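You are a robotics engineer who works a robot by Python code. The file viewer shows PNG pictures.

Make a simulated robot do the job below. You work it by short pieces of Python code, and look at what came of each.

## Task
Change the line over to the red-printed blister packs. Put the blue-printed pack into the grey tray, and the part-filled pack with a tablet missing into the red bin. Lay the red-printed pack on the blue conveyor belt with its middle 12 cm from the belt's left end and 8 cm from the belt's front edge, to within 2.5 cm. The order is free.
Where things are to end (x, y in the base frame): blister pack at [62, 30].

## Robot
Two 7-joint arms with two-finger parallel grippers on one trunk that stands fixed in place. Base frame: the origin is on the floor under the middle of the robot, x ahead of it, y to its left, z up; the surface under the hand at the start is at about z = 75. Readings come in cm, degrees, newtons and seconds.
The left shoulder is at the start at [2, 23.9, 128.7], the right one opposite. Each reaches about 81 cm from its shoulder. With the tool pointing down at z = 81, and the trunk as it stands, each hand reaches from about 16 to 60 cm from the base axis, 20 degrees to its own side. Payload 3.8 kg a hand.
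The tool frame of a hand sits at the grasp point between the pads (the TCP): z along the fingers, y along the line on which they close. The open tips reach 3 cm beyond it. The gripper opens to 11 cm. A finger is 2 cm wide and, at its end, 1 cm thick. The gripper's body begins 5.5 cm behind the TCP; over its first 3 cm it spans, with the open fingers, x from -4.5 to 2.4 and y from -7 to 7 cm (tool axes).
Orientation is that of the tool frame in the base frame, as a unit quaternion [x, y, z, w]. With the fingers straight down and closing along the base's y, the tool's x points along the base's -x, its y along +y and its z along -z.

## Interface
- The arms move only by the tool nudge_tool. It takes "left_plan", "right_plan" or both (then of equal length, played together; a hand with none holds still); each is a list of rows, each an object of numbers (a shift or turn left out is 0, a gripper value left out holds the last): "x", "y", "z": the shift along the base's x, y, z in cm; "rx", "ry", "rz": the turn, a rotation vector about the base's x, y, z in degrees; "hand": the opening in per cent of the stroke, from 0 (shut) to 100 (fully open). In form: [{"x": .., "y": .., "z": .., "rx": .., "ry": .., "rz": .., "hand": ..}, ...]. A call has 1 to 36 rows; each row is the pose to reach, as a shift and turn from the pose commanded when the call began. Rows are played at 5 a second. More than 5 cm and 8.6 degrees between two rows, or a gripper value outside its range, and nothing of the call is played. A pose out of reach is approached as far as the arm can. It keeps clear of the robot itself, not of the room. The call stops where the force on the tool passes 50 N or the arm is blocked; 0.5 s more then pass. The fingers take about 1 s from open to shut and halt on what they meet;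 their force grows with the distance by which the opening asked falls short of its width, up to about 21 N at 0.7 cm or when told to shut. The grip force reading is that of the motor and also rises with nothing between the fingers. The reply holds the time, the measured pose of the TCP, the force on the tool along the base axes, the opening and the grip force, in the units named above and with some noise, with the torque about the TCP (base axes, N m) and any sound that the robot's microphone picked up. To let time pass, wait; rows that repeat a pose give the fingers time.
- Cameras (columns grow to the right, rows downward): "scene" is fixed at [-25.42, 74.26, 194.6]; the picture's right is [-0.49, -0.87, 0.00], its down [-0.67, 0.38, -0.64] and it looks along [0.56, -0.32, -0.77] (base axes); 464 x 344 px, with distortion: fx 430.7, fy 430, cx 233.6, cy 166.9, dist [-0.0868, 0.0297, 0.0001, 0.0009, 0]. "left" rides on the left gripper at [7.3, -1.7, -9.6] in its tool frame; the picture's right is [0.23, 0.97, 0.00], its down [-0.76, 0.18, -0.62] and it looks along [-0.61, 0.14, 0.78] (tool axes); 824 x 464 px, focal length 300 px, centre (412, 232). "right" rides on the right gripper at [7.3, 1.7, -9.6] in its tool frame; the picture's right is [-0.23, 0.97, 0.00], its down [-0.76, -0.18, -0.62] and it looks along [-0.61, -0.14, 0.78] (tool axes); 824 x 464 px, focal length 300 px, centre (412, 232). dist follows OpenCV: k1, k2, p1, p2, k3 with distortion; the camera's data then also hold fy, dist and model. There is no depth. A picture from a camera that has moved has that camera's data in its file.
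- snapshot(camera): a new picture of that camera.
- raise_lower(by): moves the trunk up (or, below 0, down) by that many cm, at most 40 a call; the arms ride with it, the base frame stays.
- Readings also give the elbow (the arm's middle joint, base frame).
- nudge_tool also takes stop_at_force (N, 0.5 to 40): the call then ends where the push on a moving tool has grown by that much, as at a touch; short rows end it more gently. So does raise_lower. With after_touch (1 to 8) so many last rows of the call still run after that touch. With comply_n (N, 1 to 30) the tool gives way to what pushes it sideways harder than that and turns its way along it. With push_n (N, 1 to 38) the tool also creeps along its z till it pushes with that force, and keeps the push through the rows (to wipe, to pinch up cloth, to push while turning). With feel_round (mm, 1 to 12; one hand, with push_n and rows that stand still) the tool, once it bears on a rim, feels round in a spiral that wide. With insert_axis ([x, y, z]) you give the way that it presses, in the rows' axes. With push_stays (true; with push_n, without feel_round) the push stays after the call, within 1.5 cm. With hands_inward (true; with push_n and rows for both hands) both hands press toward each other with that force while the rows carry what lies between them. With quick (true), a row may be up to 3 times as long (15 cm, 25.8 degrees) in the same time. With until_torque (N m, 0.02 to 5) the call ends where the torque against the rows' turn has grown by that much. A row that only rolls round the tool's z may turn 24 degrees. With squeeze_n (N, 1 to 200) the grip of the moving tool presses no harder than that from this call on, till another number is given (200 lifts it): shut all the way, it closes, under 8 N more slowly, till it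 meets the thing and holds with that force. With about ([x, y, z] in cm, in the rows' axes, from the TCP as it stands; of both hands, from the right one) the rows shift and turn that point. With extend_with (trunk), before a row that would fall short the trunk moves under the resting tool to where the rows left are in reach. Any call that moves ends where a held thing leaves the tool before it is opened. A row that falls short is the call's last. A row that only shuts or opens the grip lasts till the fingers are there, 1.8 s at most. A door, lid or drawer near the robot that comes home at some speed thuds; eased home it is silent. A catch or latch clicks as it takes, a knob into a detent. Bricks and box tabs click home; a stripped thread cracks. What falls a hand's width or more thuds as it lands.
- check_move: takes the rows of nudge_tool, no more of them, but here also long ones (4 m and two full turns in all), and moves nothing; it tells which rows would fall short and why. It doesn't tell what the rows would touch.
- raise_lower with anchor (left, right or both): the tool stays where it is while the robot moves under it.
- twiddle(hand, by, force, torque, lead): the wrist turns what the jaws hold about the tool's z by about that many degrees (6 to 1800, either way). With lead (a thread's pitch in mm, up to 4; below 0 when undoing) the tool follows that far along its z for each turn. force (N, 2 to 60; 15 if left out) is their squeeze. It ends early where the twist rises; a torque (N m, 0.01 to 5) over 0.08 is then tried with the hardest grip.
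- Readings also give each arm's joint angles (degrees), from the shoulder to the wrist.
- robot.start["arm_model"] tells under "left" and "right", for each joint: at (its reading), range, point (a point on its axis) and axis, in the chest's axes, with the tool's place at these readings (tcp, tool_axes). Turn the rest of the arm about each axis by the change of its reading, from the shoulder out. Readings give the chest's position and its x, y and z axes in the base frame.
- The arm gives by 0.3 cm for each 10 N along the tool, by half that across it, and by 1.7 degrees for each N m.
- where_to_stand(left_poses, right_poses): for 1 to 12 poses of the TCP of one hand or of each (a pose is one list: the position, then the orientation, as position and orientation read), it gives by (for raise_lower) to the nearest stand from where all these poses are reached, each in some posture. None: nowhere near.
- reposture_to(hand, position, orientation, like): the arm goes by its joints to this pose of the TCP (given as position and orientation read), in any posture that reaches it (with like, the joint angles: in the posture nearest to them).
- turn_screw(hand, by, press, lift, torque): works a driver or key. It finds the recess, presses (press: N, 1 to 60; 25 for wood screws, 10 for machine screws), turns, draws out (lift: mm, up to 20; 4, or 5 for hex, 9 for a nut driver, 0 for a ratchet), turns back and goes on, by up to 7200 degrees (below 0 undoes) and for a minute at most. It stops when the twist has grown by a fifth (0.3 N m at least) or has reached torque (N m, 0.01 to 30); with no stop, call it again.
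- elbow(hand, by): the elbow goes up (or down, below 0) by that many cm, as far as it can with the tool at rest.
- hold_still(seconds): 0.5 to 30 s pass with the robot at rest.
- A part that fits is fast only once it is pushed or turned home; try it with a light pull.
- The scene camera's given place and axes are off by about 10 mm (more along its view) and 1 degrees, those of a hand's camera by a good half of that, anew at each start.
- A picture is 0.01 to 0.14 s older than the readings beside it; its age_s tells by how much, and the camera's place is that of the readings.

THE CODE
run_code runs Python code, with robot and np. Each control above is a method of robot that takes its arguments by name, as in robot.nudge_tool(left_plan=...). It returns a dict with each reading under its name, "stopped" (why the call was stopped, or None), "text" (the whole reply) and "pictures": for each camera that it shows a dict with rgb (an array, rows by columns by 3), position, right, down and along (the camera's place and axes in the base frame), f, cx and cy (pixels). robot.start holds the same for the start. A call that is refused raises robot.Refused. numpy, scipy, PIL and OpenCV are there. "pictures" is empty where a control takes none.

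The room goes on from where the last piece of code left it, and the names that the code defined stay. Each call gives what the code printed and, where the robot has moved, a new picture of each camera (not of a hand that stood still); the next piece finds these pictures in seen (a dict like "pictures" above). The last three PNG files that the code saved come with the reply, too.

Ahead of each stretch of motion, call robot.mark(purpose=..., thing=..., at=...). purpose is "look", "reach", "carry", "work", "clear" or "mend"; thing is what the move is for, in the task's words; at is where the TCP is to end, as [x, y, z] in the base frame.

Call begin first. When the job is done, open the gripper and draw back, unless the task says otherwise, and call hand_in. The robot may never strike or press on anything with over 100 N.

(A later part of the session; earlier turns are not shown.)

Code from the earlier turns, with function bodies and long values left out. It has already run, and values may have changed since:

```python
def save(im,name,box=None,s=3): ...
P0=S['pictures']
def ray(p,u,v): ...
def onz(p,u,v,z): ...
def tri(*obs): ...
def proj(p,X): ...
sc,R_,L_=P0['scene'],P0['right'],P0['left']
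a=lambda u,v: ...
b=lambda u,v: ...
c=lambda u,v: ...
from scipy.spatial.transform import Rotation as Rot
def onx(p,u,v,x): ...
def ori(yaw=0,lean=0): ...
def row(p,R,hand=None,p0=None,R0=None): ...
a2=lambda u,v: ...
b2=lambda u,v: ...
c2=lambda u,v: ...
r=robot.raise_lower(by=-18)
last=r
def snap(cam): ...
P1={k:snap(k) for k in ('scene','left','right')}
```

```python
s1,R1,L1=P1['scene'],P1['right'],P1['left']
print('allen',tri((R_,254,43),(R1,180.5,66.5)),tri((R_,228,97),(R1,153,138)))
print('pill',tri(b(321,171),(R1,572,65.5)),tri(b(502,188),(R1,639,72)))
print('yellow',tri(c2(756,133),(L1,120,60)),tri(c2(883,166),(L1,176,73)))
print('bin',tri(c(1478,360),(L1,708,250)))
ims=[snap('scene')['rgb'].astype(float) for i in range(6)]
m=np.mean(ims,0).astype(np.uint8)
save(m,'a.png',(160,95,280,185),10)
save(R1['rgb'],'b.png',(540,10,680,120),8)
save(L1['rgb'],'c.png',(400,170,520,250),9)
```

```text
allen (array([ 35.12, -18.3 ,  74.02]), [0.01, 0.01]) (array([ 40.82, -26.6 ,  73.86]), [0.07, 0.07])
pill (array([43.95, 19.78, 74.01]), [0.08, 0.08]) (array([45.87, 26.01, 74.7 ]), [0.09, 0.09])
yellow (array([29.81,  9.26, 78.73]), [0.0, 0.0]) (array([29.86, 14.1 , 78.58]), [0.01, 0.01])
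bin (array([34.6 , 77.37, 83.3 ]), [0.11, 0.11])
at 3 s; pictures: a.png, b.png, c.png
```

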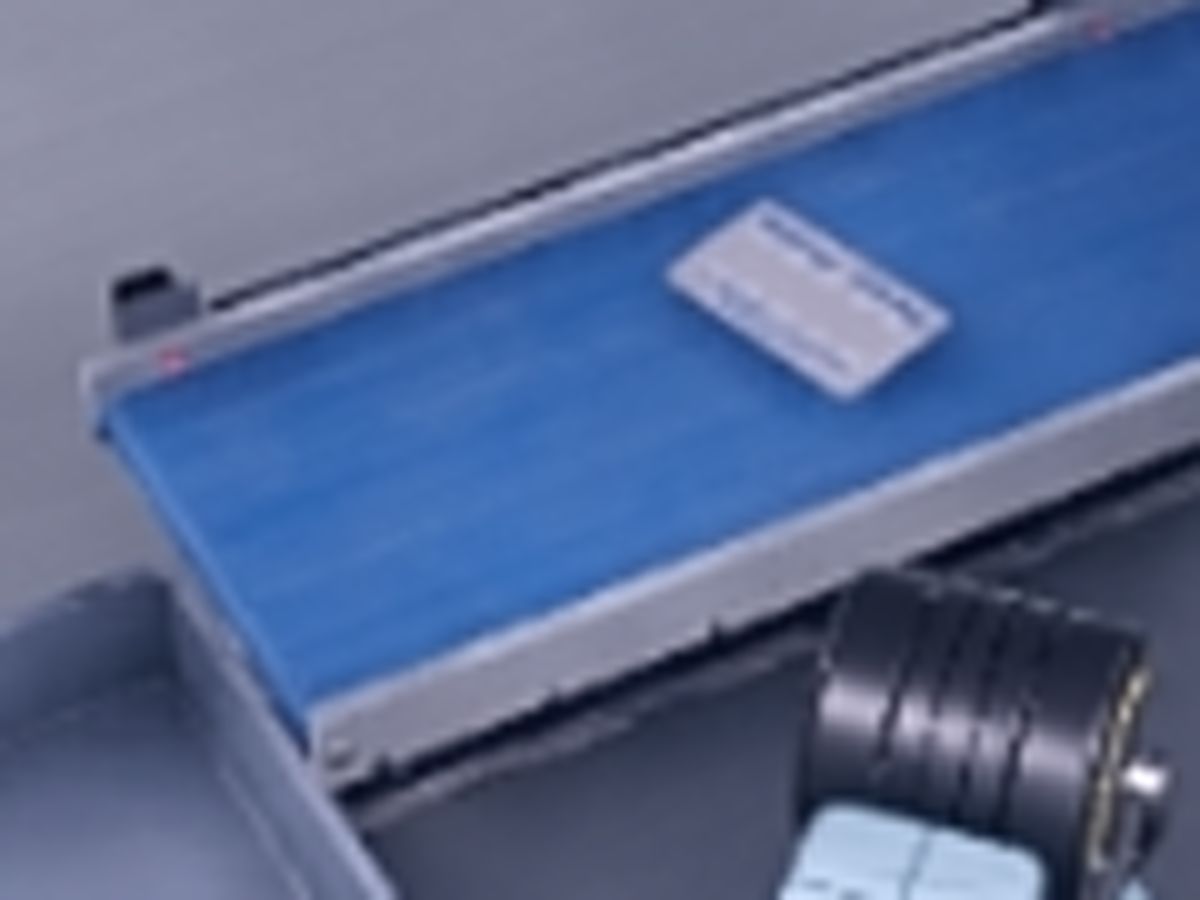

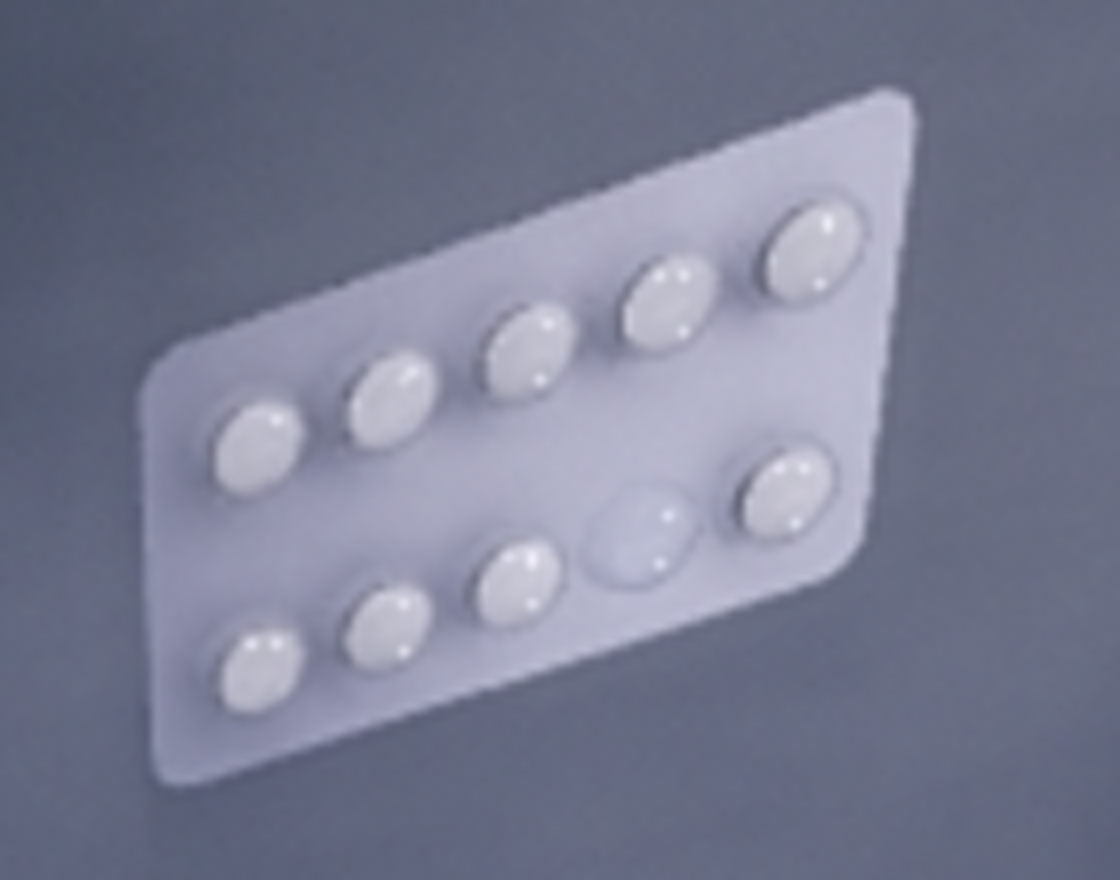

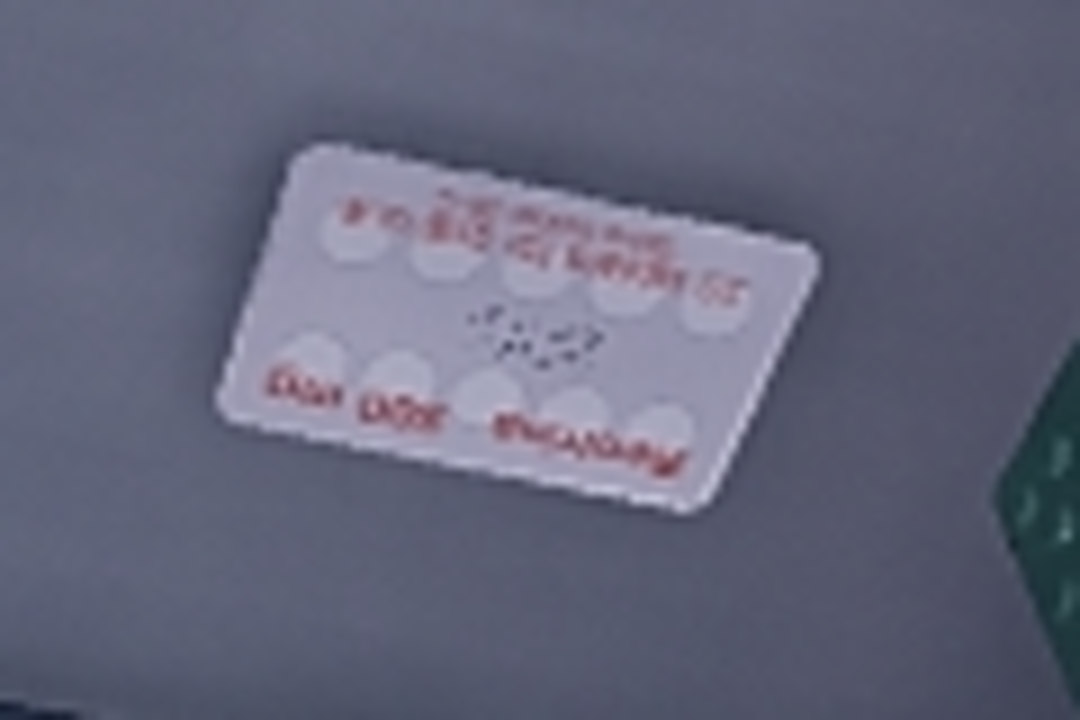

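```python
a3=lambda u,v:(sc,160+u/10,95+v/10)
for z in (93.,94.5):
    C=np.array([onz(*a3(*q),z) for q in [(765,193),(958,319),(848,404),(660,275)]])
    print(C.round(1),C.mean(0).round(1),[np.linalg.norm(C[i]-C[i-1]).round(2) for i in range(4)])
    d=C[0]-C[1]+C[3]-C[2];print(np.degrees(np.arctan2(d[1],d[0])))
    print('belt',[onz(*a3(*q),z).round(1) for q in [(308,712),(1200,352),(105,400),(1200,10)]])
    e=[onz(R_,500+u/10,190+v/10,z) for u,v in [(293,300),(478,728)]];print(e, np.linalg.norm(e[0]-e[1]),np.degrees(np.arctan2(*(e[1]-e[0])[1::-1])))
    print('belt R',onz(*b(1358,541),z),onz(*b(1137,965),z))
```

```text
[[68.6 20.  93. ]
 [60.1 17.5 93. ]
 [58.5 22.7 93. ]
 [66.9 25.1 93. ]] [63.6 21.3 93. ] [np.float64(5.37), np.float64(8.88), np.float64(5.44), np.float64(8.69)]
16.623873794206887
belt [array([55.3, 43.8, 93. ]), array([54.9, 11.3, 93. ]), array([70.7, 43.8, 93. ]), array([69.3,  1.7, 93. ])]
[array([61.82717415, 15.54043438, 93.        ]), array([70.78122801, 18.35283292, 93.        ])] 9.385343147824287 17.43709737879708
belt R [56.16601361 42.51237382 93.        ] [72.10155066 42.76618192 93.        ]
[[67.2 20.8 94.5]
 [58.9 18.3 94.5]
 [57.3 23.4 94.5]
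 [65.5 25.8 94.5]] [62.2 22.1 94.5] [np.float64(5.29), np.float64(8.74), np.float64(5.36), np.float64(8.56)]
16.623873794206887
belt [array([54.1, 44.3, 94.5]), array([53.7, 12.2, 94.5]), array([69.3, 44.3, 94.5]), array([67.9,  2.8, 94.5])]
[array([60.58721805, 15.0841912 , 94.5       ]), array([69.1315379 , 17.76789547, 94.5       ])] 8.955873510187438 17.437097378797034
belt R [55.18511    40.82190522 94.5       ] [70.3914431  41.06409916 94.5       ]
at 3 s; pictures: none, as the robot has not moved
```

```python
from scipy.spatial.transform import Slerp
from scipy.ndimage import gaussian_filter1d
cur_p=np.array([25.83,37.14,101.72]); cur_R=Rot.from_quat([0,1,0,0.001]); cur_h=100.
def plan(wps,step=3.6,astep=6.5,smooth=2.0,nmin=2):
    # wps: list of (pos,R,hand); rounded corners, eased ends
    P=[cur_p]+[np.array(w[0],float) for w in wps]; Rs=[cur_R]+[w[1] for w in wps]
    H=[cur_h]
    for w in wps: H.append(H[-1] if w[2] is None else w[2])
    L=[0]
    for i in range(1,len(P)):
        L.append(L[-1]+max(np.linalg.norm(P[i]-P[i-1])/step,np.degrees((Rs[i]*Rs[i-1].inv()).magnitude())/astep,1e-3))
    N=600;s=np.linspace(0,L[-1],N)
    pp=np.stack([np.interp(s,L,[p[k] for p in P]) for k in range(3)],1)
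    rv=(Slerp(L,Rot.concatenate(Rs))(np.clip(s,0,L[-1]))*cur_R.inv()).as_rotvec(degrees=True)
    X=np.hstack([pp-cur_p,rv]);hh=np.interp(s,L,H)
    if len(wps)>1 and smooth>0:
        sg=smooth/step/L[-1]*N
        E=np.vstack([2*X[0]-X[:0:-1],X,2*X[-1]-X[-2::-1]])
        X=gaussian_filter1d(E,sg,axis=0)[N-1:2*N-1]
    n=max(nmin,int(np.ceil(L[-1]))+2)
    v=np.minimum(1,np.minimum(np.arange(n)+0.7,n-np.arange(n)-0.3)/2.5); t=np.cumsum(v)/v.sum()*L[-1]
    rows=[]
    for ti in t:
        x=[float(np.interp(ti,s,X[:,k])) for k in range(6)]
        d=dict(zip(('x','y','z','rx','ry','rz'),x))
        if any(w[2] is not None for w in wps): d['hand']=float(np.clip(np.interp(ti,s,hh),0,100))
        rows.append(d)
    return rows,P[-1],Rs[-1],H[-1]
def show(r):
    print('stopped',r['stopped'],{k[5:]:r[k] for k in r if k.startswith('left_')},'chest',r.get('chest position'))
    for l in r['text'].split('\n'):
        if not l.startswith(('left_','right_','chest','trunk','time')): print(l)
def go(wps,step=3.6,astep=6.5,smooth=2.0,nmin=2,**kw):
    global cur_p,cur_R,cur_h,last
    rows,p,R,h=plan(wps,step,astep,smooth,nmin)
    ck=robot.check_move(left_plan=rows)['text']
    if 'every row is in reach' not in ck: print('NOT MOVED',ck); raise RuntimeError('reach')
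    r=robot.nudge_tool(left_plan=rows,**kw); last=r
    cur_p,cur_R,cur_h=p,R,h
    if r['stopped']: cur_p=np.array(r['left_position'],float)
    show(r); return r
robot.mark(purpose="reach",thing="blue-printed pack",at=[62,19.6,104])
r=go([((50,23,104.5),ori(12,5),85),((62,19.6,104),ori(17,7),75)],smooth=4)
P2={k:snap(k) for k in ('scene','left')}; r2=r
```

```text
stopped None {'position': [61.97, 19.5, 104.06], 'orientation': [-0.147, 0.987, 0.008, 0.058], 'force': [0.1, 0.3, 1.2], 'moment': [0.0, 0.0, 0.03], 'finger_gap': 8.18, 'grasp_force': 0.1, 'joint angles': [99.5, 17.2, -83.5, 46.3, -94.7, 98.3, -134.4], 'elbow': [33.23, 30.59, 116.29]} chest [-0.01, -0.06, 110.59]
left joints allow a turn about the tool's z of: [30.0, -310.0]
at 6 s; pictures: scene, left
```

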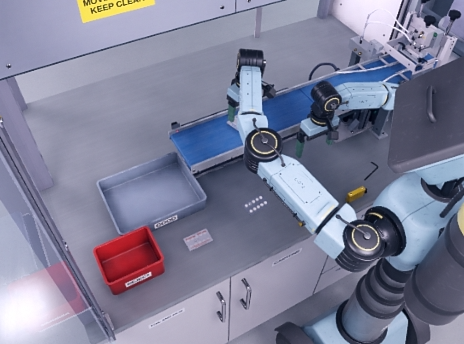

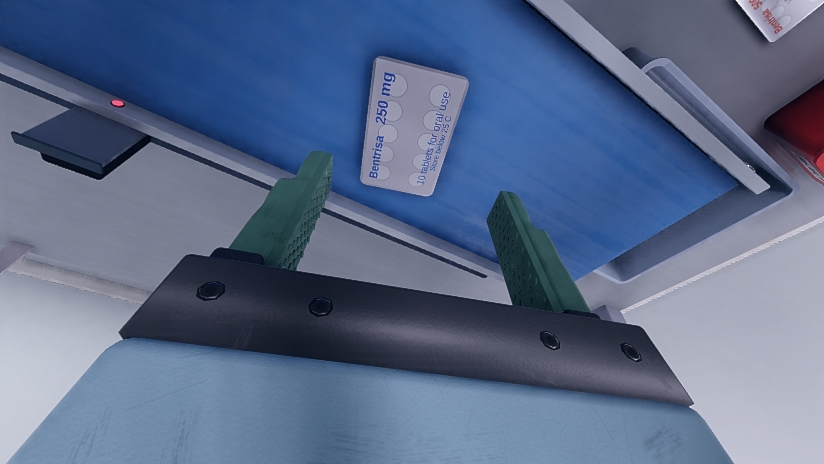

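```python
L2=P2['left']
save(L2['rgb'],'a.png',(280,40,560,260),5)
save(L1['rgb'],'b.png',(240,120,590,280),4)
save(L2['rgb'],'c.png',(560,0,824,320),4)
print({k:v for k,v in L2.items() if k!='rgb'})
```

```text
{'position': array([ 54.36,  15.37, 112.76]), 'right': array([-0.5003,  0.8654, -0.0268]), 'down': array([0.6007, 0.3693, 0.7092]), 'along': array([ 0.6236,  0.3387, -0.7046]), 'f': 300.5, 'cx': 412.0, 'cy': 232.0, 'age_s': 0.018}
at 6 s; pictures: a.png, b.png, c.png
```

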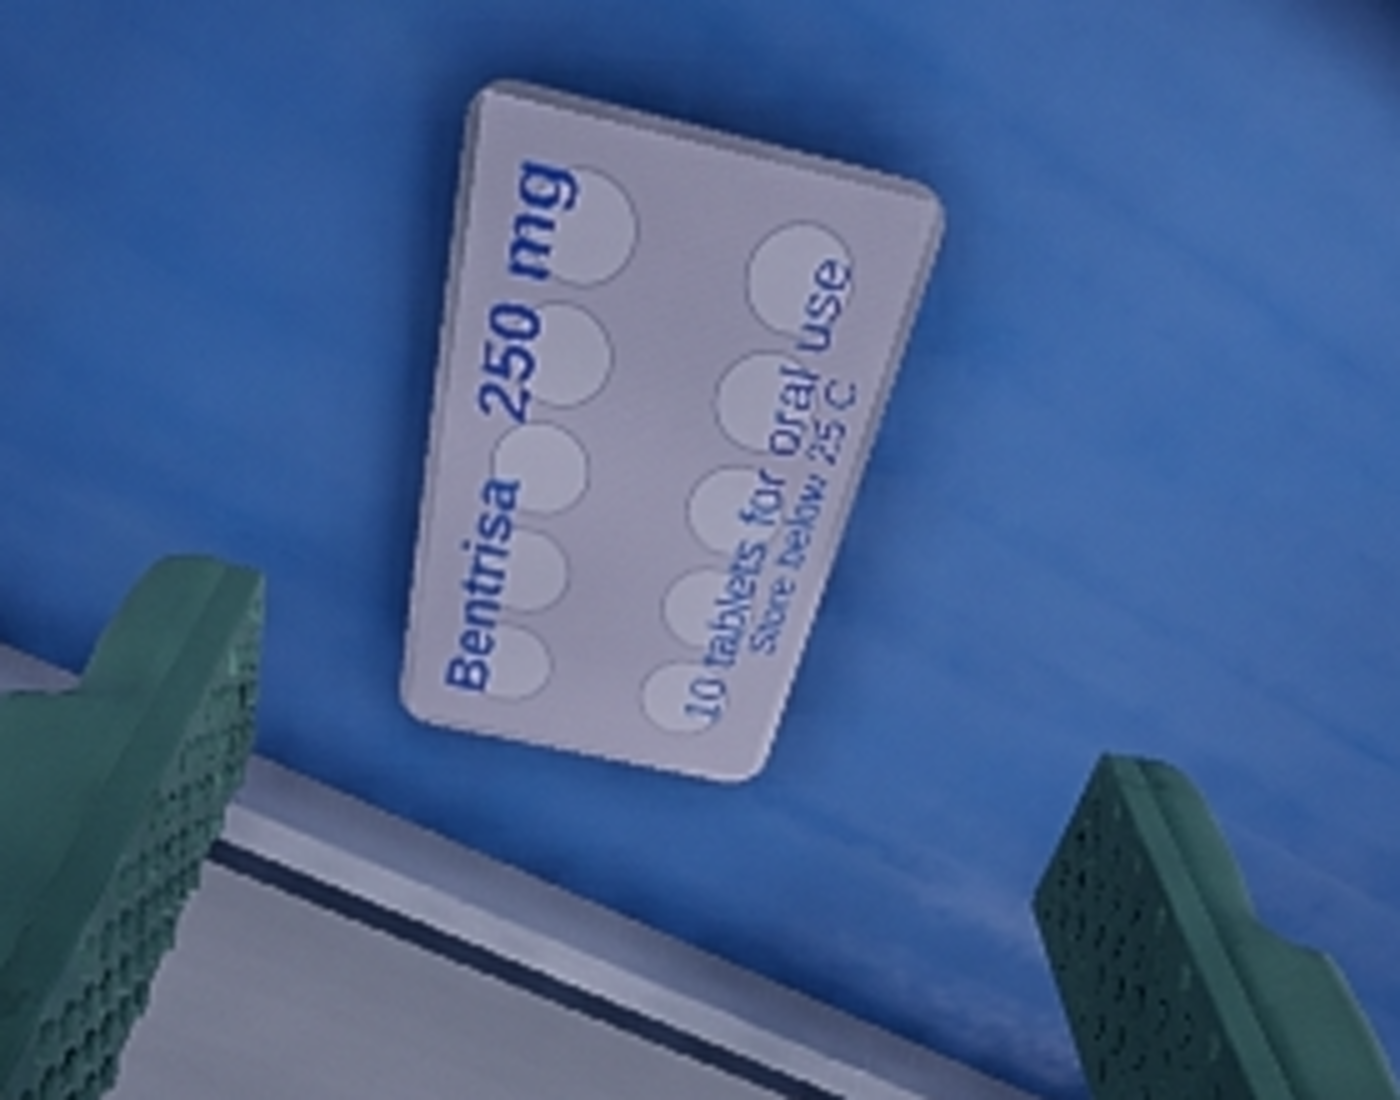

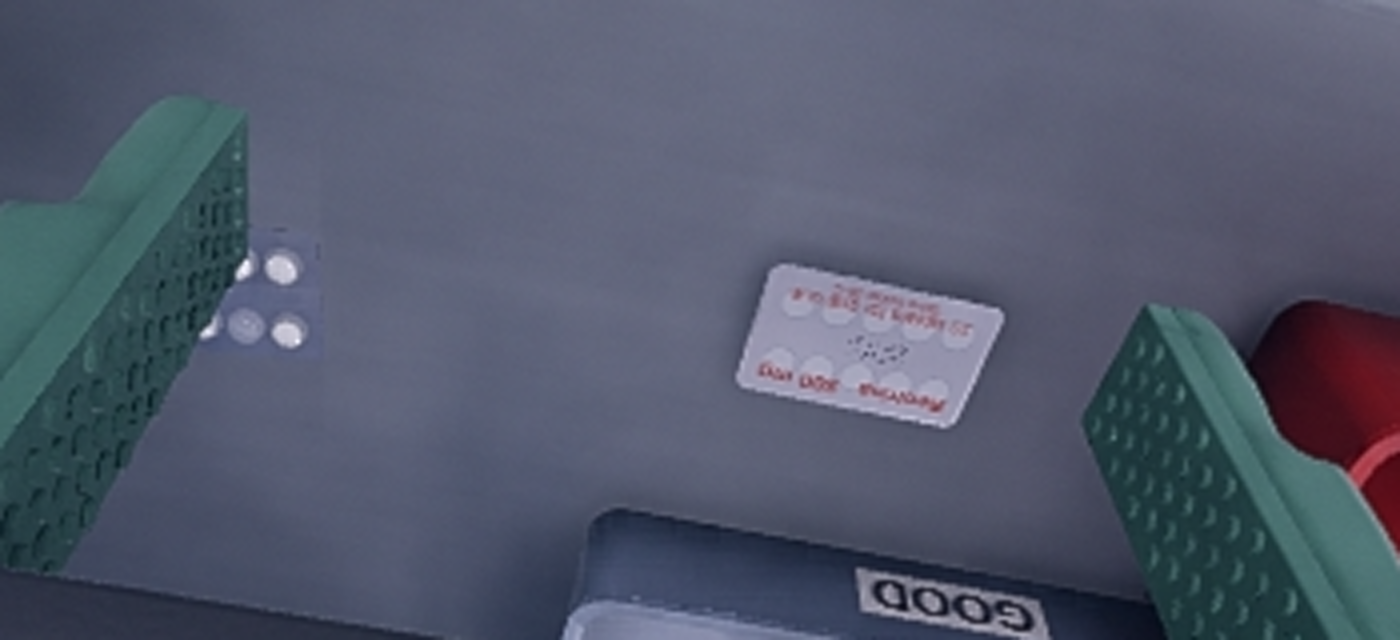

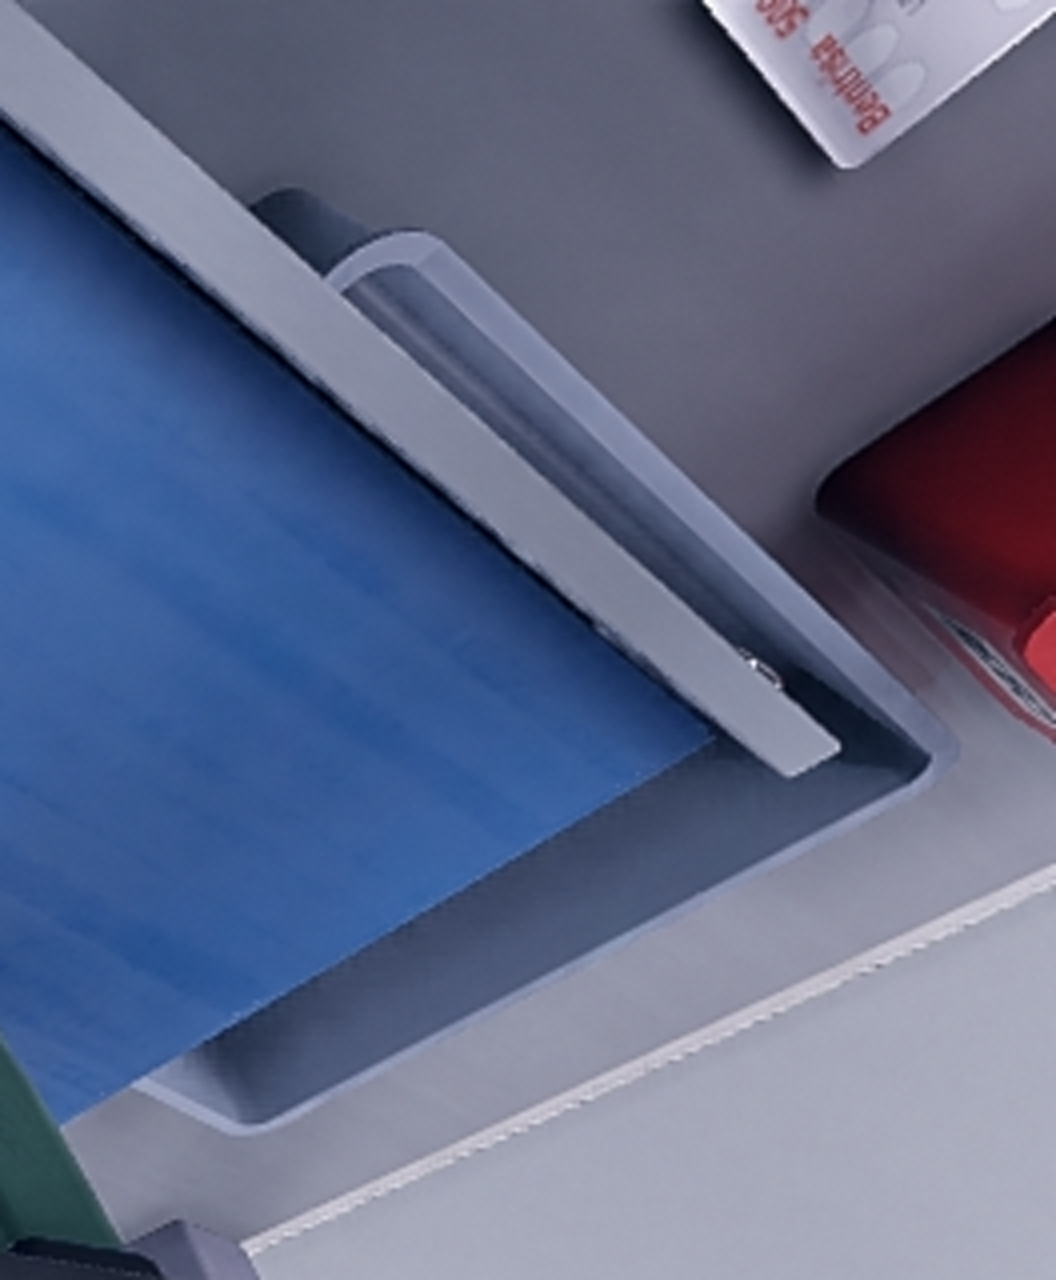

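```python
from scipy.optimize import least_squares
for PP in (P0,P1,P2):
    for k,p in PP.items(): p['name']=k
Z=lambda p,x0,y0,s:(lambda u,v:(p,x0+u/s,y0+v/s))
l2a=Z(L2,280,40,5); l1b=Z(L1,240,120,4); l2c=Z(L2,560,0,4); r1b=Z(R1,540,10,8); l1c=Z(L1,400,170,9)
OBS={
'blueA':[l2a(395,716),a3(765,193),(R_,547.8,262.8)],
'blueB':[l2a(473,70),a3(958,319),(R_,529.3,220)],
'blueC':[l2a(955,187),a3(848,404)],
'blueD':[l2a(760,790),a3(660,275)],
'redFL':[l2c(845,178),l1c(702,521),c(812,330),a(549,716)],
'redFR':[l1c(207,418),c(645,290),a(619,685)],
'redNR':[l1c(300,136),c(673,185)],
'redNL':[l1c(828,246),c(852,226),a(569,755)],
'pill1':[b(321,171),c(172,177),r1b(259,447)],
'pill5':[b(500,102),c(307,193),r1b(812,250)],
'pill10':[b(502,188),c(309,247),r1b(787,493),l1b(288,333)],
'pill6':[b(329,250),r1b(261,669)],
'railin':[b(1440,520),c(583,738),l2c(790,778)],
'railout':[b(1452,494),l2c(842,747),a3(312,722)],
'led2':[(L2,118,103.5),b(20,1152),a3(1098,28)],
'led1':[b(1058,990),a3(172,360)],
'screw1':[a2(186,969),b2(1044,167),c2(284,526)],
'screw2':[a2(296,922),b2(908,198),c2(113,493),(R1,209.5,250.5)],
'gled':[a2(548,748),b2(502,290),(R1,16,318)],
'allen1':[(R_,254,43),c2(177,80),(R1,180.5,66.5)],
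'allen2':[(R_,228,97),c2(33,176),(R1,153,138)],
'y1':[c2(756,133),(L1,120,60)],'y2':[c2(883,166),(L1,176,73)],
'seam1':[(R_,330,224),c2(186,759)],
'binNL':[c(1478,360),(L1,708,250),a(325,857)],
}
OBS['pill5'].append(l1b(282,268))
# finger tip corners: (pixel, side x sign, y)
FING=[(l2a(263,572),1,-4.1),(l2a(1106,752),1,4.1),(l2a(1033,905),-1,4.1),(l1b(246,110),1,-5.5),(l1b(1149,303),1,5.5),(l1b(1082,422),-1,5.5)]
Rt=Rot.from_quat(r2['left_orientation']).as_matrix(); 
Lt=dict(L2); Lt['position']=Rt.T@(L2['position']-np.array(r2['left_position']))
for k in ('right','down','along'): Lt[k]=Rt.T@L2[k]
print(Lt['position'],Lt['right'],Lt['down'],Lt['along'])
CAL={k:np.zeros(6) for k in ('scene','left','right')}
def corr(p,cal=None,name=None):
    v=(cal or CAL)[name or p['name']];M=np.stack([p['right'],p['down'],p['along']],1)
    q=dict(p);q['position']=p['position']+M@v[:3];M2=M@Rot.from_rotvec(v[3:],degrees=True).as_matrix()
    q['right'],q['down'],q['along']=M2.T;return q
def BA(extra=None):
    global CAL,PT
    names=list(OBS);x0=np.concatenate([np.zeros(18),[1,3]]+[tri(*OBS[n])[0] for n in names])
    def res(x):
        cal={'scene':x[:6],'left':x[6:12],'right':x[12:18]};X=dict(zip(names,x[20:].reshape(-1,3)))
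        e=[x[:6]/[1,1,1.5,.8,.8,.8],x[6:12]/.45,x[12:18]/.45,[(x[18]-1)/.1,(x[19]-3)/.05]]
        for n in names:
            for p,u,v in OBS[n]: e.append((proj(corr(p,cal),X[n])-[u,v])/(0.7 if p['name']=='scene' else 1.))
        for (p,u,v),sx,y in FING: e.append((proj(corr(Lt,cal),[sx*x[18],y,x[19]])-[u,v])/1.5)
        if extra: e.append(extra(X))
        return np.concatenate(e)
    s=least_squares(res,x0,loss='soft_l1');x=s.x
    CAL={'scene':x[:6],'left':x[6:12],'right':x[12:18]};PT=dict(zip(names,x[20:].reshape(-1,3)))
    print({k:v.round(2) for k,v in CAL.items()},x[18:20],np.sqrt(np.mean(s.fun**2)))
    for n in names: print(n,PT[n].round(2),[round(float(np.linalg.norm(proj(corr(p),PT[n])-[u,v])),1) for p,u,v in OBS[n]])
def flat(X):
    return np.array([X['blue'+k][2]-X['blueA'][2] for k in 'BCD']+[X['red'+k][2]-X['redFL'][2] for k in ('FR','NR','NL')]+[X['pill'+k][2]-X['pill1'][2] for k in ('5','6','10')])/.05
BA(flat)
C=np.array([PT['blue'+k] for k in 'ABCD']);print(C.mean(0),[np.linalg.norm(C[i]-C[i-1]).round(2) for i in range(4)]);d=C[0]-C[1]+C[3]-C[2];print(np.degrees(np.arctan2(d[1],d[0])))
```

```text
[ 7.4078101  -1.74473246 -9.63012244] [ 0.22791021  0.97364842 -0.00108633] [-0.76051012  0.17737897 -0.62477891] [-0.60808205  0.14321759  0.7808846 ]
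{'scene': array([ 0.59, -0.01, -0.84,  0.68,  0.73, -0.94]), 'left': array([-0.11,  0.07, -0.18, -0.13, -0.25, -0.15]), 'right': array([ 0.17, -0.1 , -0.47,  0.37,  0.22, -0.06])} [0.96715659 3.00525788] 0.32016589730947564
blueA [67.84 17.93 95.24] [0.4, 0.2, 0.7]
blueB [59.64 15.37 95.24] [0.1, 0.4, 0.2]
blueC [57.99 20.43 95.24] [0.1, 0.5]
blueD [66.19 23.14 95.25] [0.2, 0.5]
redFL [43.53 51.1  75.64] [0.4, 0.2, 0.2, 0.8]
redFR [43.37 42.5  75.64] [0.3, 0.1, 0.3]
redNR [37.99 42.5  75.64] [0.3, 0.4]
redNL [37.99 51.09 75.64] [0.2, 0.0, 0.2]
pill1 [43.18 19.95 75.09] [0.4, 0.1, 0.3]
pill5 [42.49 26.07 75.09] [0.5, 0.0, 0.4, 0.1]
pill10 [45.18 26.36 75.09] [0.6, 0.1, 0.4, 0.3]
pill6 [45.84 20.23 75.09] [0.3, 0.2]
railin [53.9  42.14 95.6 ] [0.3, 0.3, 0.2]
railout [53.16 41.95 95.7 ] [0.1, 0.2, 0.5]
led2 [70.21  2.88 94.95] [0.1, 0.2, 0.2]
led1 [70.2  39.09 94.96] [0.2, 0.2]
screw1 [ 55.57 -20.57  76.06] [0.2, 0.1, 0.2]
screw2 [ 55.6  -28.46  76.19] [0.2, 0.0, 0.7, 0.7]
gled [ 49.87 -37.41  90.14] [0.3, 0.9, 0.4]
allen1 [ 34.67 -17.81  74.32] [0.6, 0.6, 0.4]
allen2 [ 40.29 -25.86  74.44] [0.3, 0.3, 0.3]
y1 [29.98  8.76 78.78] [0.1, 0.1]
y2 [30.05 13.61 78.55] [0.2, 0.1]
seam1 [55.04 -9.85 94.47] [0.6, 0.6]
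binNL [34.82 77.2  83.28] [0.8, 0.2, 0.3]
[62.91140248 19.22009192 95.24248544] [np.float64(5.47), np.float64(8.59), np.float64(5.32), np.float64(8.63)]
17.840447624878504
at 6 s; pictures: none, as the robot has not moved
```

```python
Rg=ori(17.8,6); tipz=94.8
g=np.array([62.9,19.2,tipz])-Rg.apply([0,0,3]); print(g)
robot.mark(purpose="reach",thing="blue-printed pack",at=g.round(1).tolist())
r=go([(g,Rg,70)],step=1.2,stop_at_force=5)
L3=snap('left');L3['name']='left';r3=r
save(L3['rgb'],'a.png',(280,60,560,300),5)
```

```text
[62.60142613 19.10413842 97.78356569]
stopped None {'position': [62.66, 19.06, 97.79], 'orientation': [-0.157, 0.986, 0.008, 0.052], 'force': [1.2, 0.0, 2.4], 'moment': [-0.04, -0.03, 0.05], 'finger_gap': 7.65, 'grasp_force': 0.3, 'joint angles': [94.0, 17.0, -84.8, 46.7, -96.1, 93.2, -132.7], 'elbow': [33.7, 30.45, 112.89]} chest [-0.02, -0.06, 110.6]
left joints allow a turn about the tool's z of: [40.0, -300.0]
at 9 s; pictures: scene, left, a.png
```

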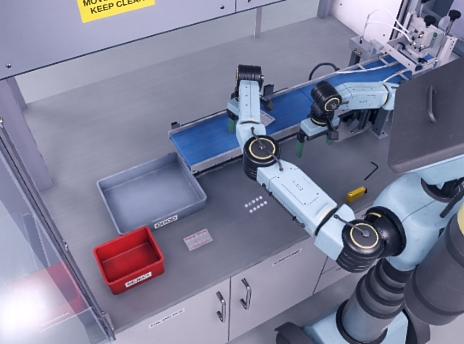

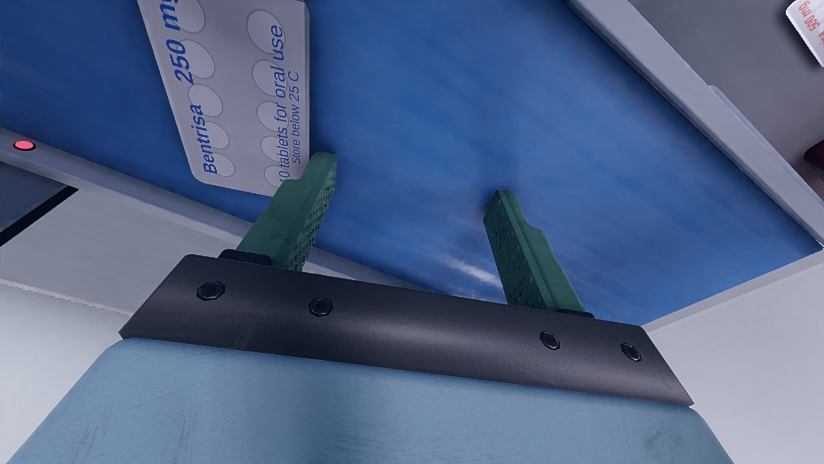

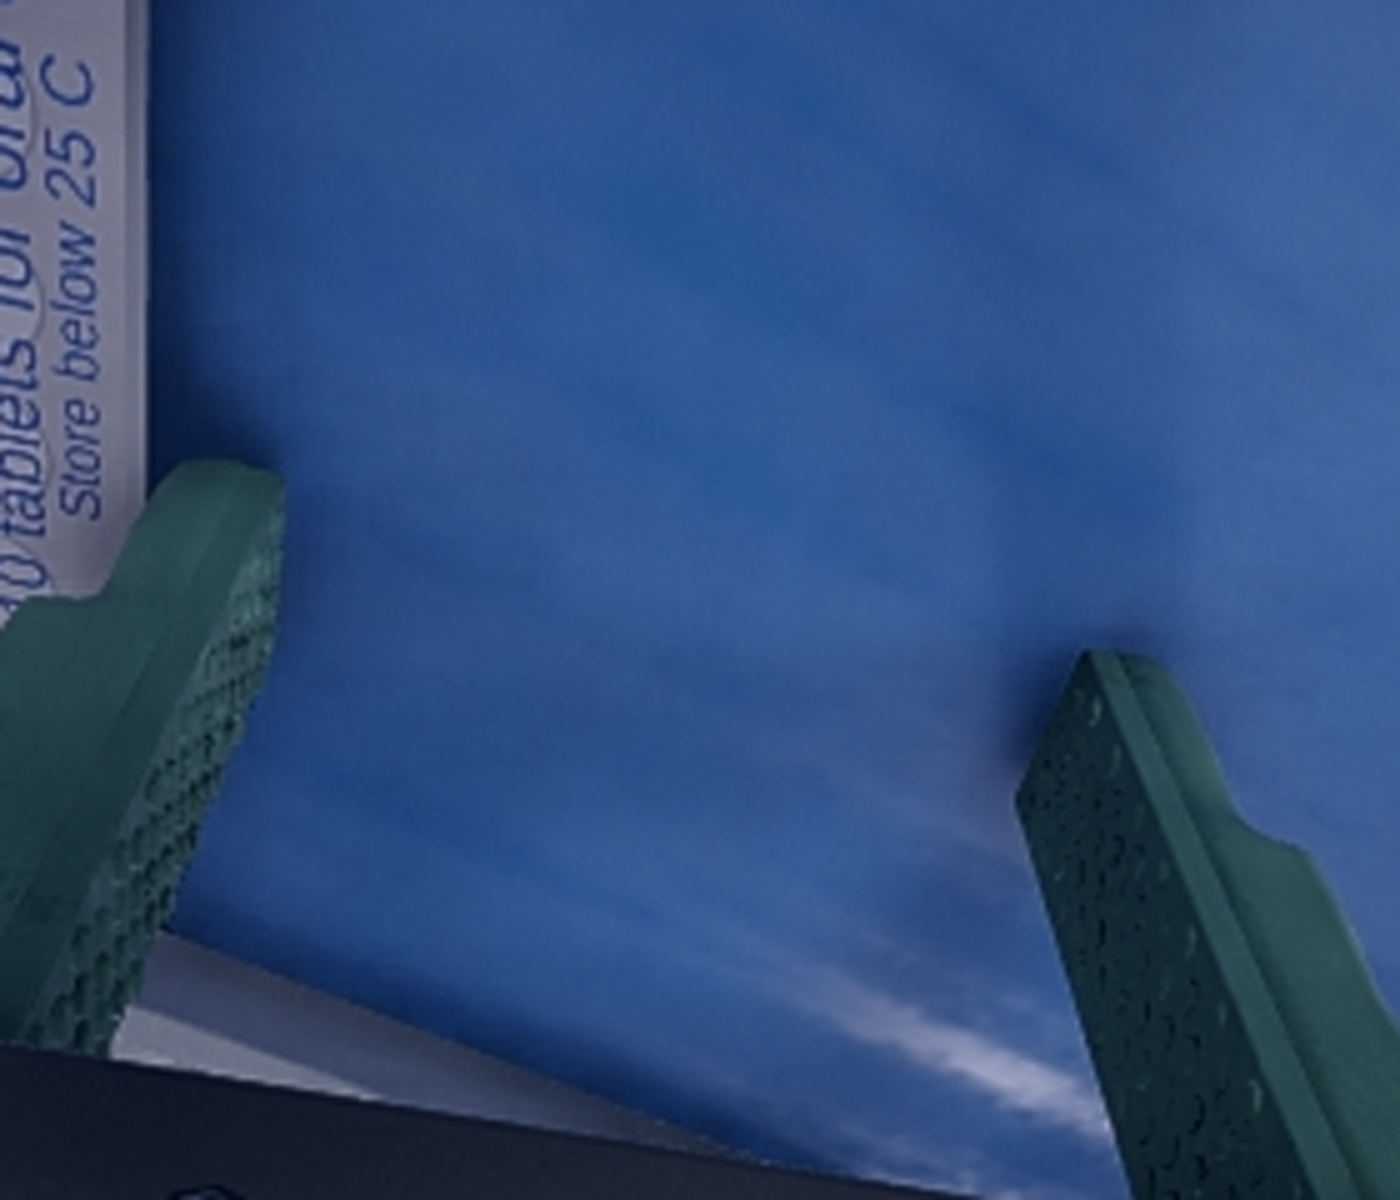

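```python
P3=dict(seen)
for k,p in P3.items(): p['name']=k
print(r3['time_s'],r2['time_s'])
d=np.abs(P3['left']['rgb'].astype(float)-L3['rgb']).mean(2)
print(d[:200,130:320].mean(),d[:200,500:700].mean())
ims=[P['scene']['rgb'][60:180,160:420] for P in (P0,P1,P2,P3)]
save(np.vstack([np.hstack(ims[:2]),np.hstack(ims[2:])]),'a.png',None,3.5)
save(P3['left']['rgb'],'b.png',(100,0,360,230),5)
save(L3['rgb'],'c.png',(100,0,360,230),5)
```

```text
9.4 6.1
4.41928947368421 4.253433333333333
at 9 s; pictures: a.png, b.png, c.png
```

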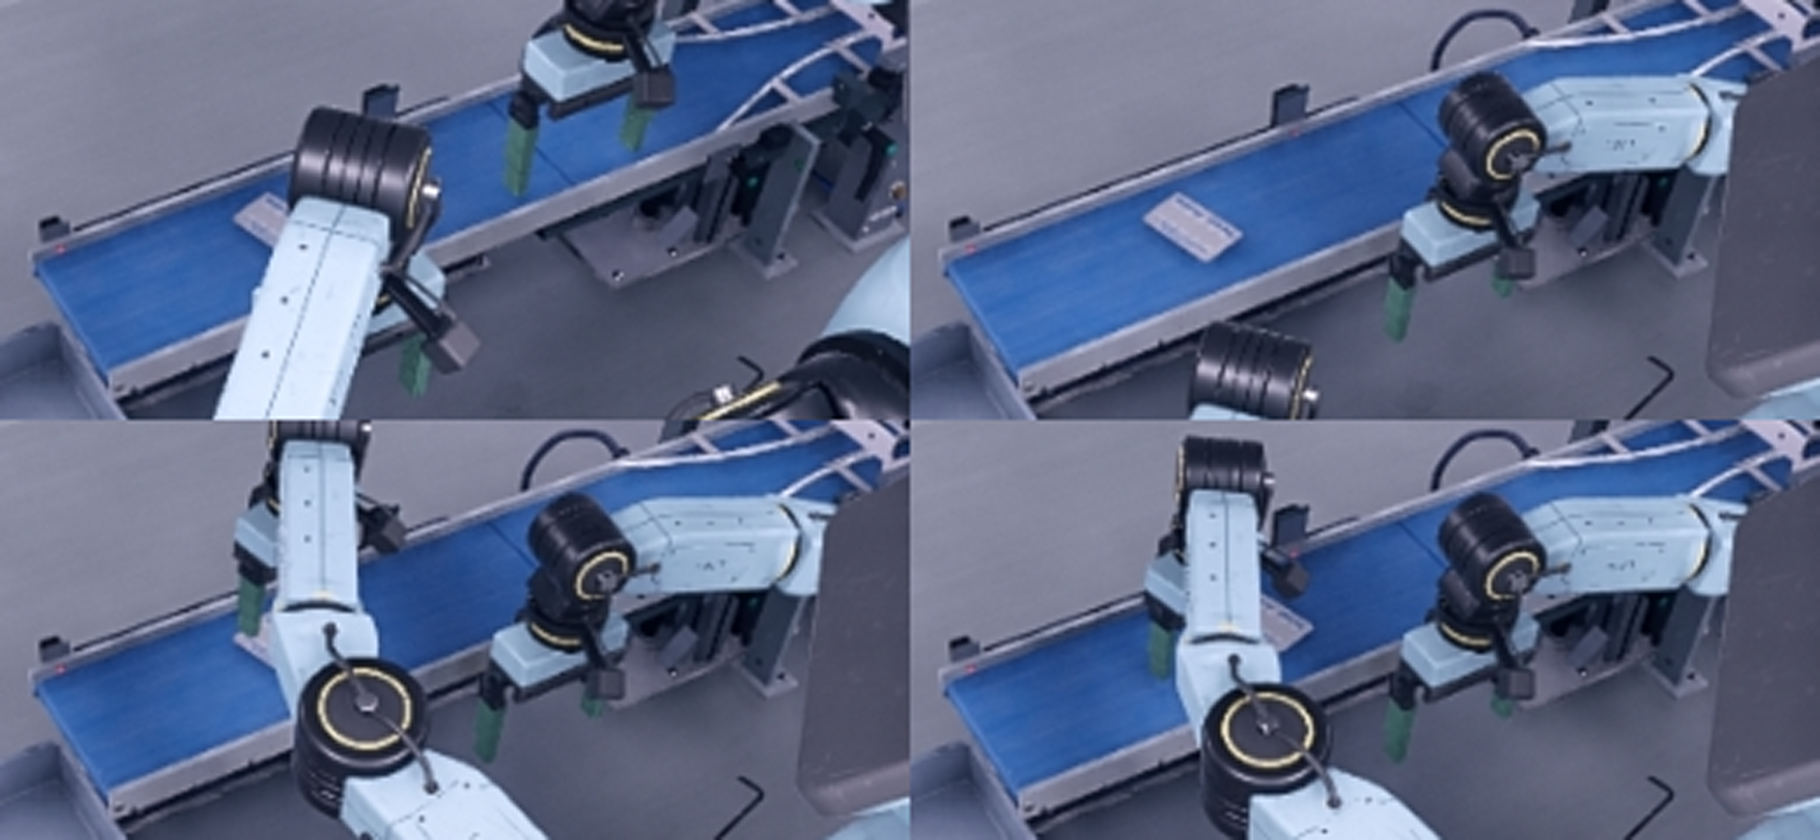

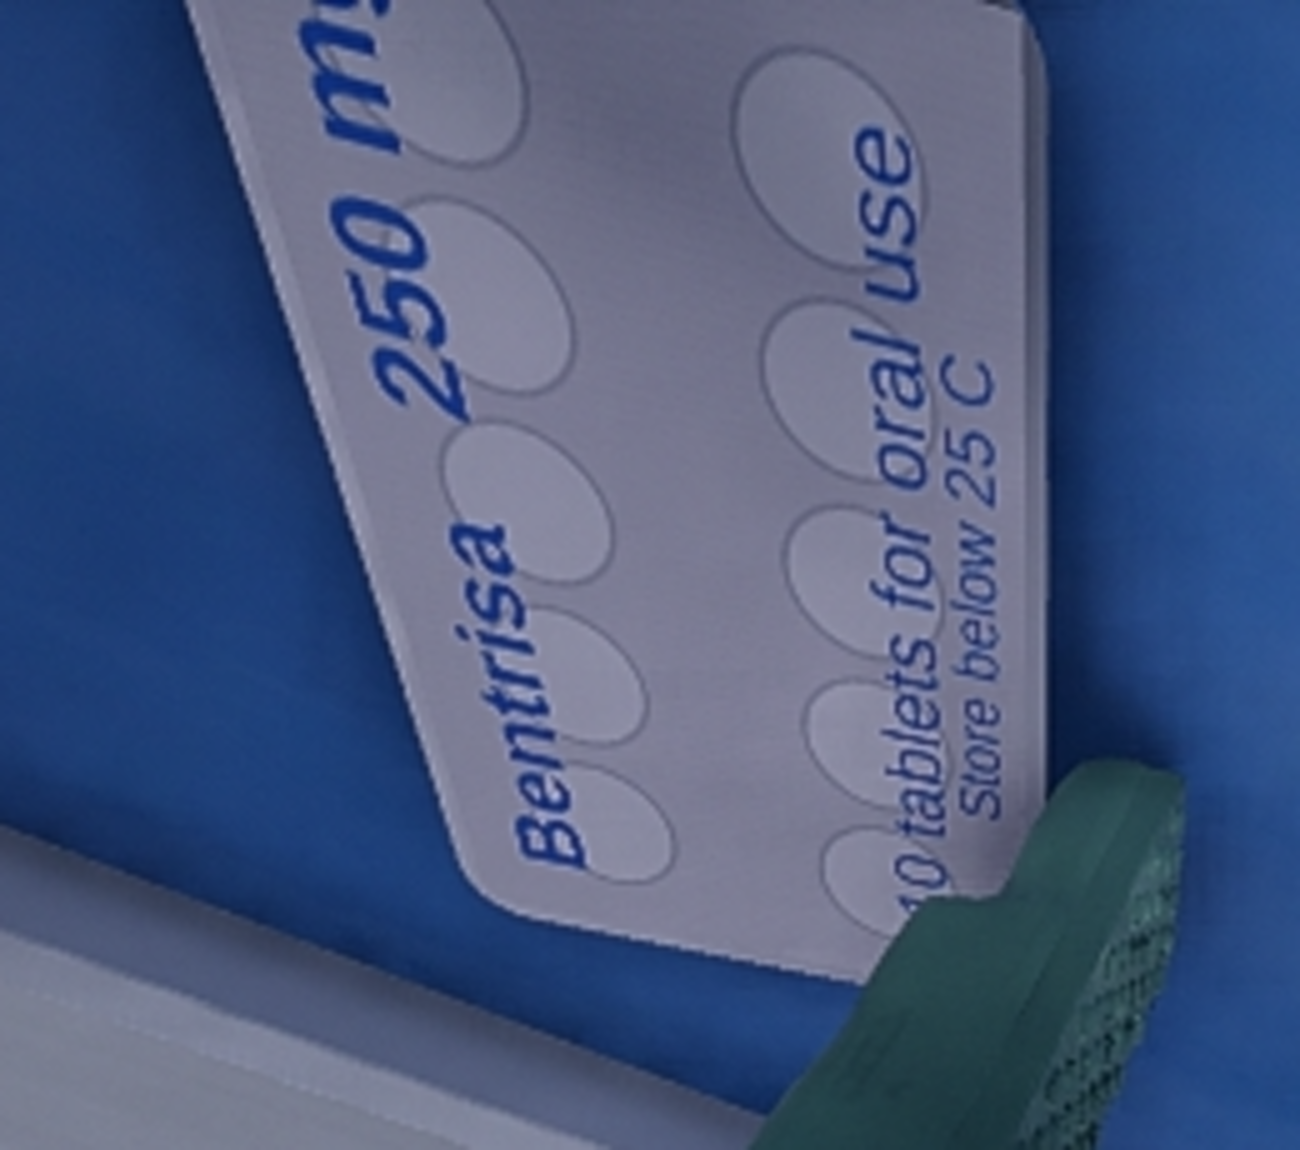

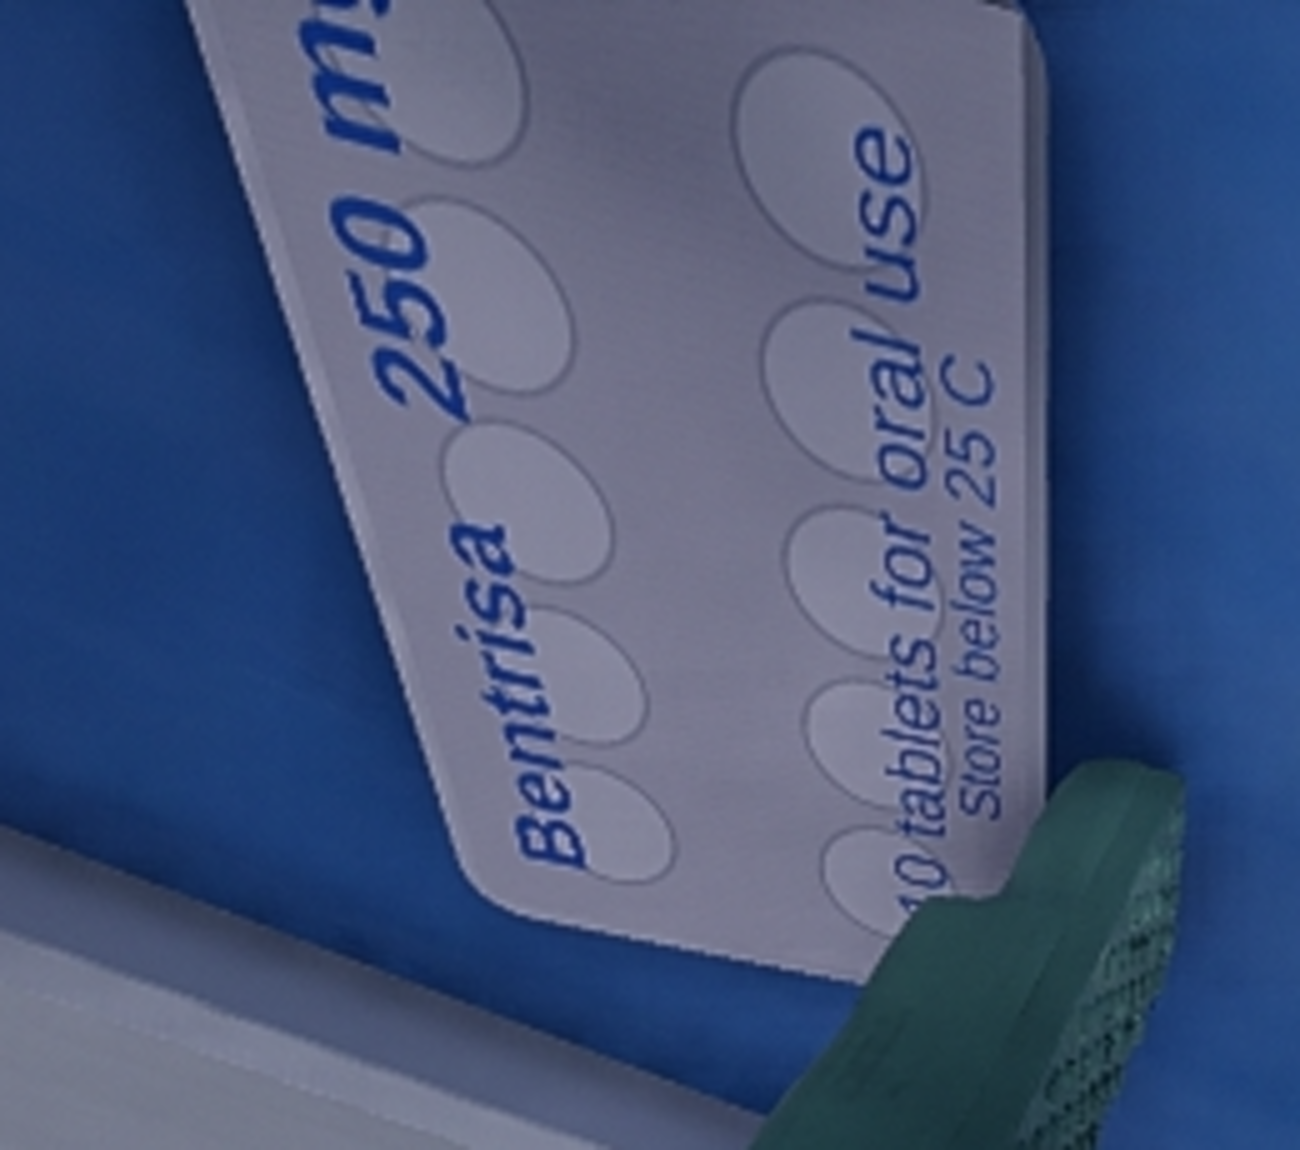

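```python
def fitpack(p,px,model,z0,fixz=False):
    q=corr(p,name='left'); W=np.array([onz(q,u,v,z0) for u,v in px]); model=np.array(model,float)
    best=None
    for y0 in (0,90,180,270):
        def res(x):
            X=Rot.from_euler('z',x[3],degrees=True).apply(model)+x[:3]
            return np.concatenate([proj(q,Xi)-pi for Xi,pi in zip(X,px)]+([[(x[2]-z0)*100]] if fixz else []))
        s=least_squares(res,[*W.mean(0),y0])
        if best is None or s.cost<best.cost-1e-6 and abs(s.x[2]-z0)<5: best=s
    print(best.x.round(2),np.sqrt(np.mean(best.fun**2)).round(2)); return best.x
# pocket pattern from the earlier view
q=corr(L2)
W=np.array([onz(q,*l2a(u,v)[1:],95.24) for u,v in [(583,225),(561,355),(541,469),(525,572),(510,663),(800,278),(765,401),(734,510),(706,608),(681,697)]])
print(Rot.from_euler('z',-17.84,degrees=True).apply(W-C.mean(0)).round(2))
fitpack(L2,[l2a(*w)[1:] for w in [(395,716),(473,70),(955,187),(760,790)]],[(4.3,-2.7,0),(-4.3,-2.7,0),(-4.3,2.7,0),(4.3,2.7,0)],95.24)
px=[(100+u/5,v/5) for u,v in [(476,300),(528,506),(571,679),(607,825),(830,164),(849,394),(864,586),(877,747),(478,908)]]
mod=[(k*1.55,-1.3,0) for k in (-1,0,1,2)]+[(k*1.55,1.3,0) for k in (-2,-1,0,1)]+[(4.3,-2.7,0)]
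f3=fitpack(L3,px,mod,95.24); fitpack(L3,px,mod,95.24,True)
```

```text
[[-3.02 -1.26 -0.  ]
 [-1.51 -1.26 -0.  ]
 [-0.01 -1.27 -0.  ]
 [ 1.49 -1.25 -0.  ]
 [ 2.97 -1.24 -0.  ]
 [-3.    1.27 -0.  ]
 [-1.5   1.26 -0.  ]
 [-0.01  1.24 -0.  ]
 [ 1.48  1.23 -0.  ]
 [ 2.97  1.22 -0.  ]]
[62.93 19.23 95.2  17.79] 0.52
[63.41 11.05 94.75 17.14] 0.56
[63.1  11.21 95.23 16.97] 1.71
at 9 s; pictures: none, as the robot has not moved
```

```python
mod=[(k*1.5,-1.25,0) for k in (-1,0,1,2)]+[(k*1.5,1.25,0) for k in (-2,-1,0,1)]+[(4.3,-2.7,0)]
f3=fitpack(L3,px,mod,95.24)
Rg=ori(f3[3],6)
g=np.array([f3[0],f3[1],94.75])-Rg.apply([0,0,3]); print(g)
robot.mark(purpose="mend",thing="blue-printed pack",at=g.round(1).tolist())
r=go([(cur_p+[0,0.2,3.0],cur_R,None),(g+[0,0,3.0],Rg,None),(g+[0,0,1.2],Rg,None)],step=2.0,smooth=0.8)
L4=snap('left');L4['name']='left';r4=r
save(L4['rgb'],'a.png',(280,30,560,270),5)
```

```text
[63.17 11.16 95.09 17.09] 0.5
[62.86589599 11.06642937 97.73356569]
stopped None {'position': [62.78, 10.94, 98.99], 'orientation': [-0.147, 0.988, 0.006, 0.053], 'force': [-0.1, 0.8, 0.3], 'moment': [-0.03, 0.0, -0.01], 'finger_gap': 7.62, 'grasp_force': 0.0, 'joint angles': [95.5, 3.9, -84.9, 34.9, -95.7, 93.5, -132.3], 'elbow': [34.29, 23.15, 113.84]} chest [-0.01, -0.06, 110.59]
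left joints allow a turn about the tool's z of: [40.0, -300.0]
at 12 s; pictures: scene, left, a.png
```

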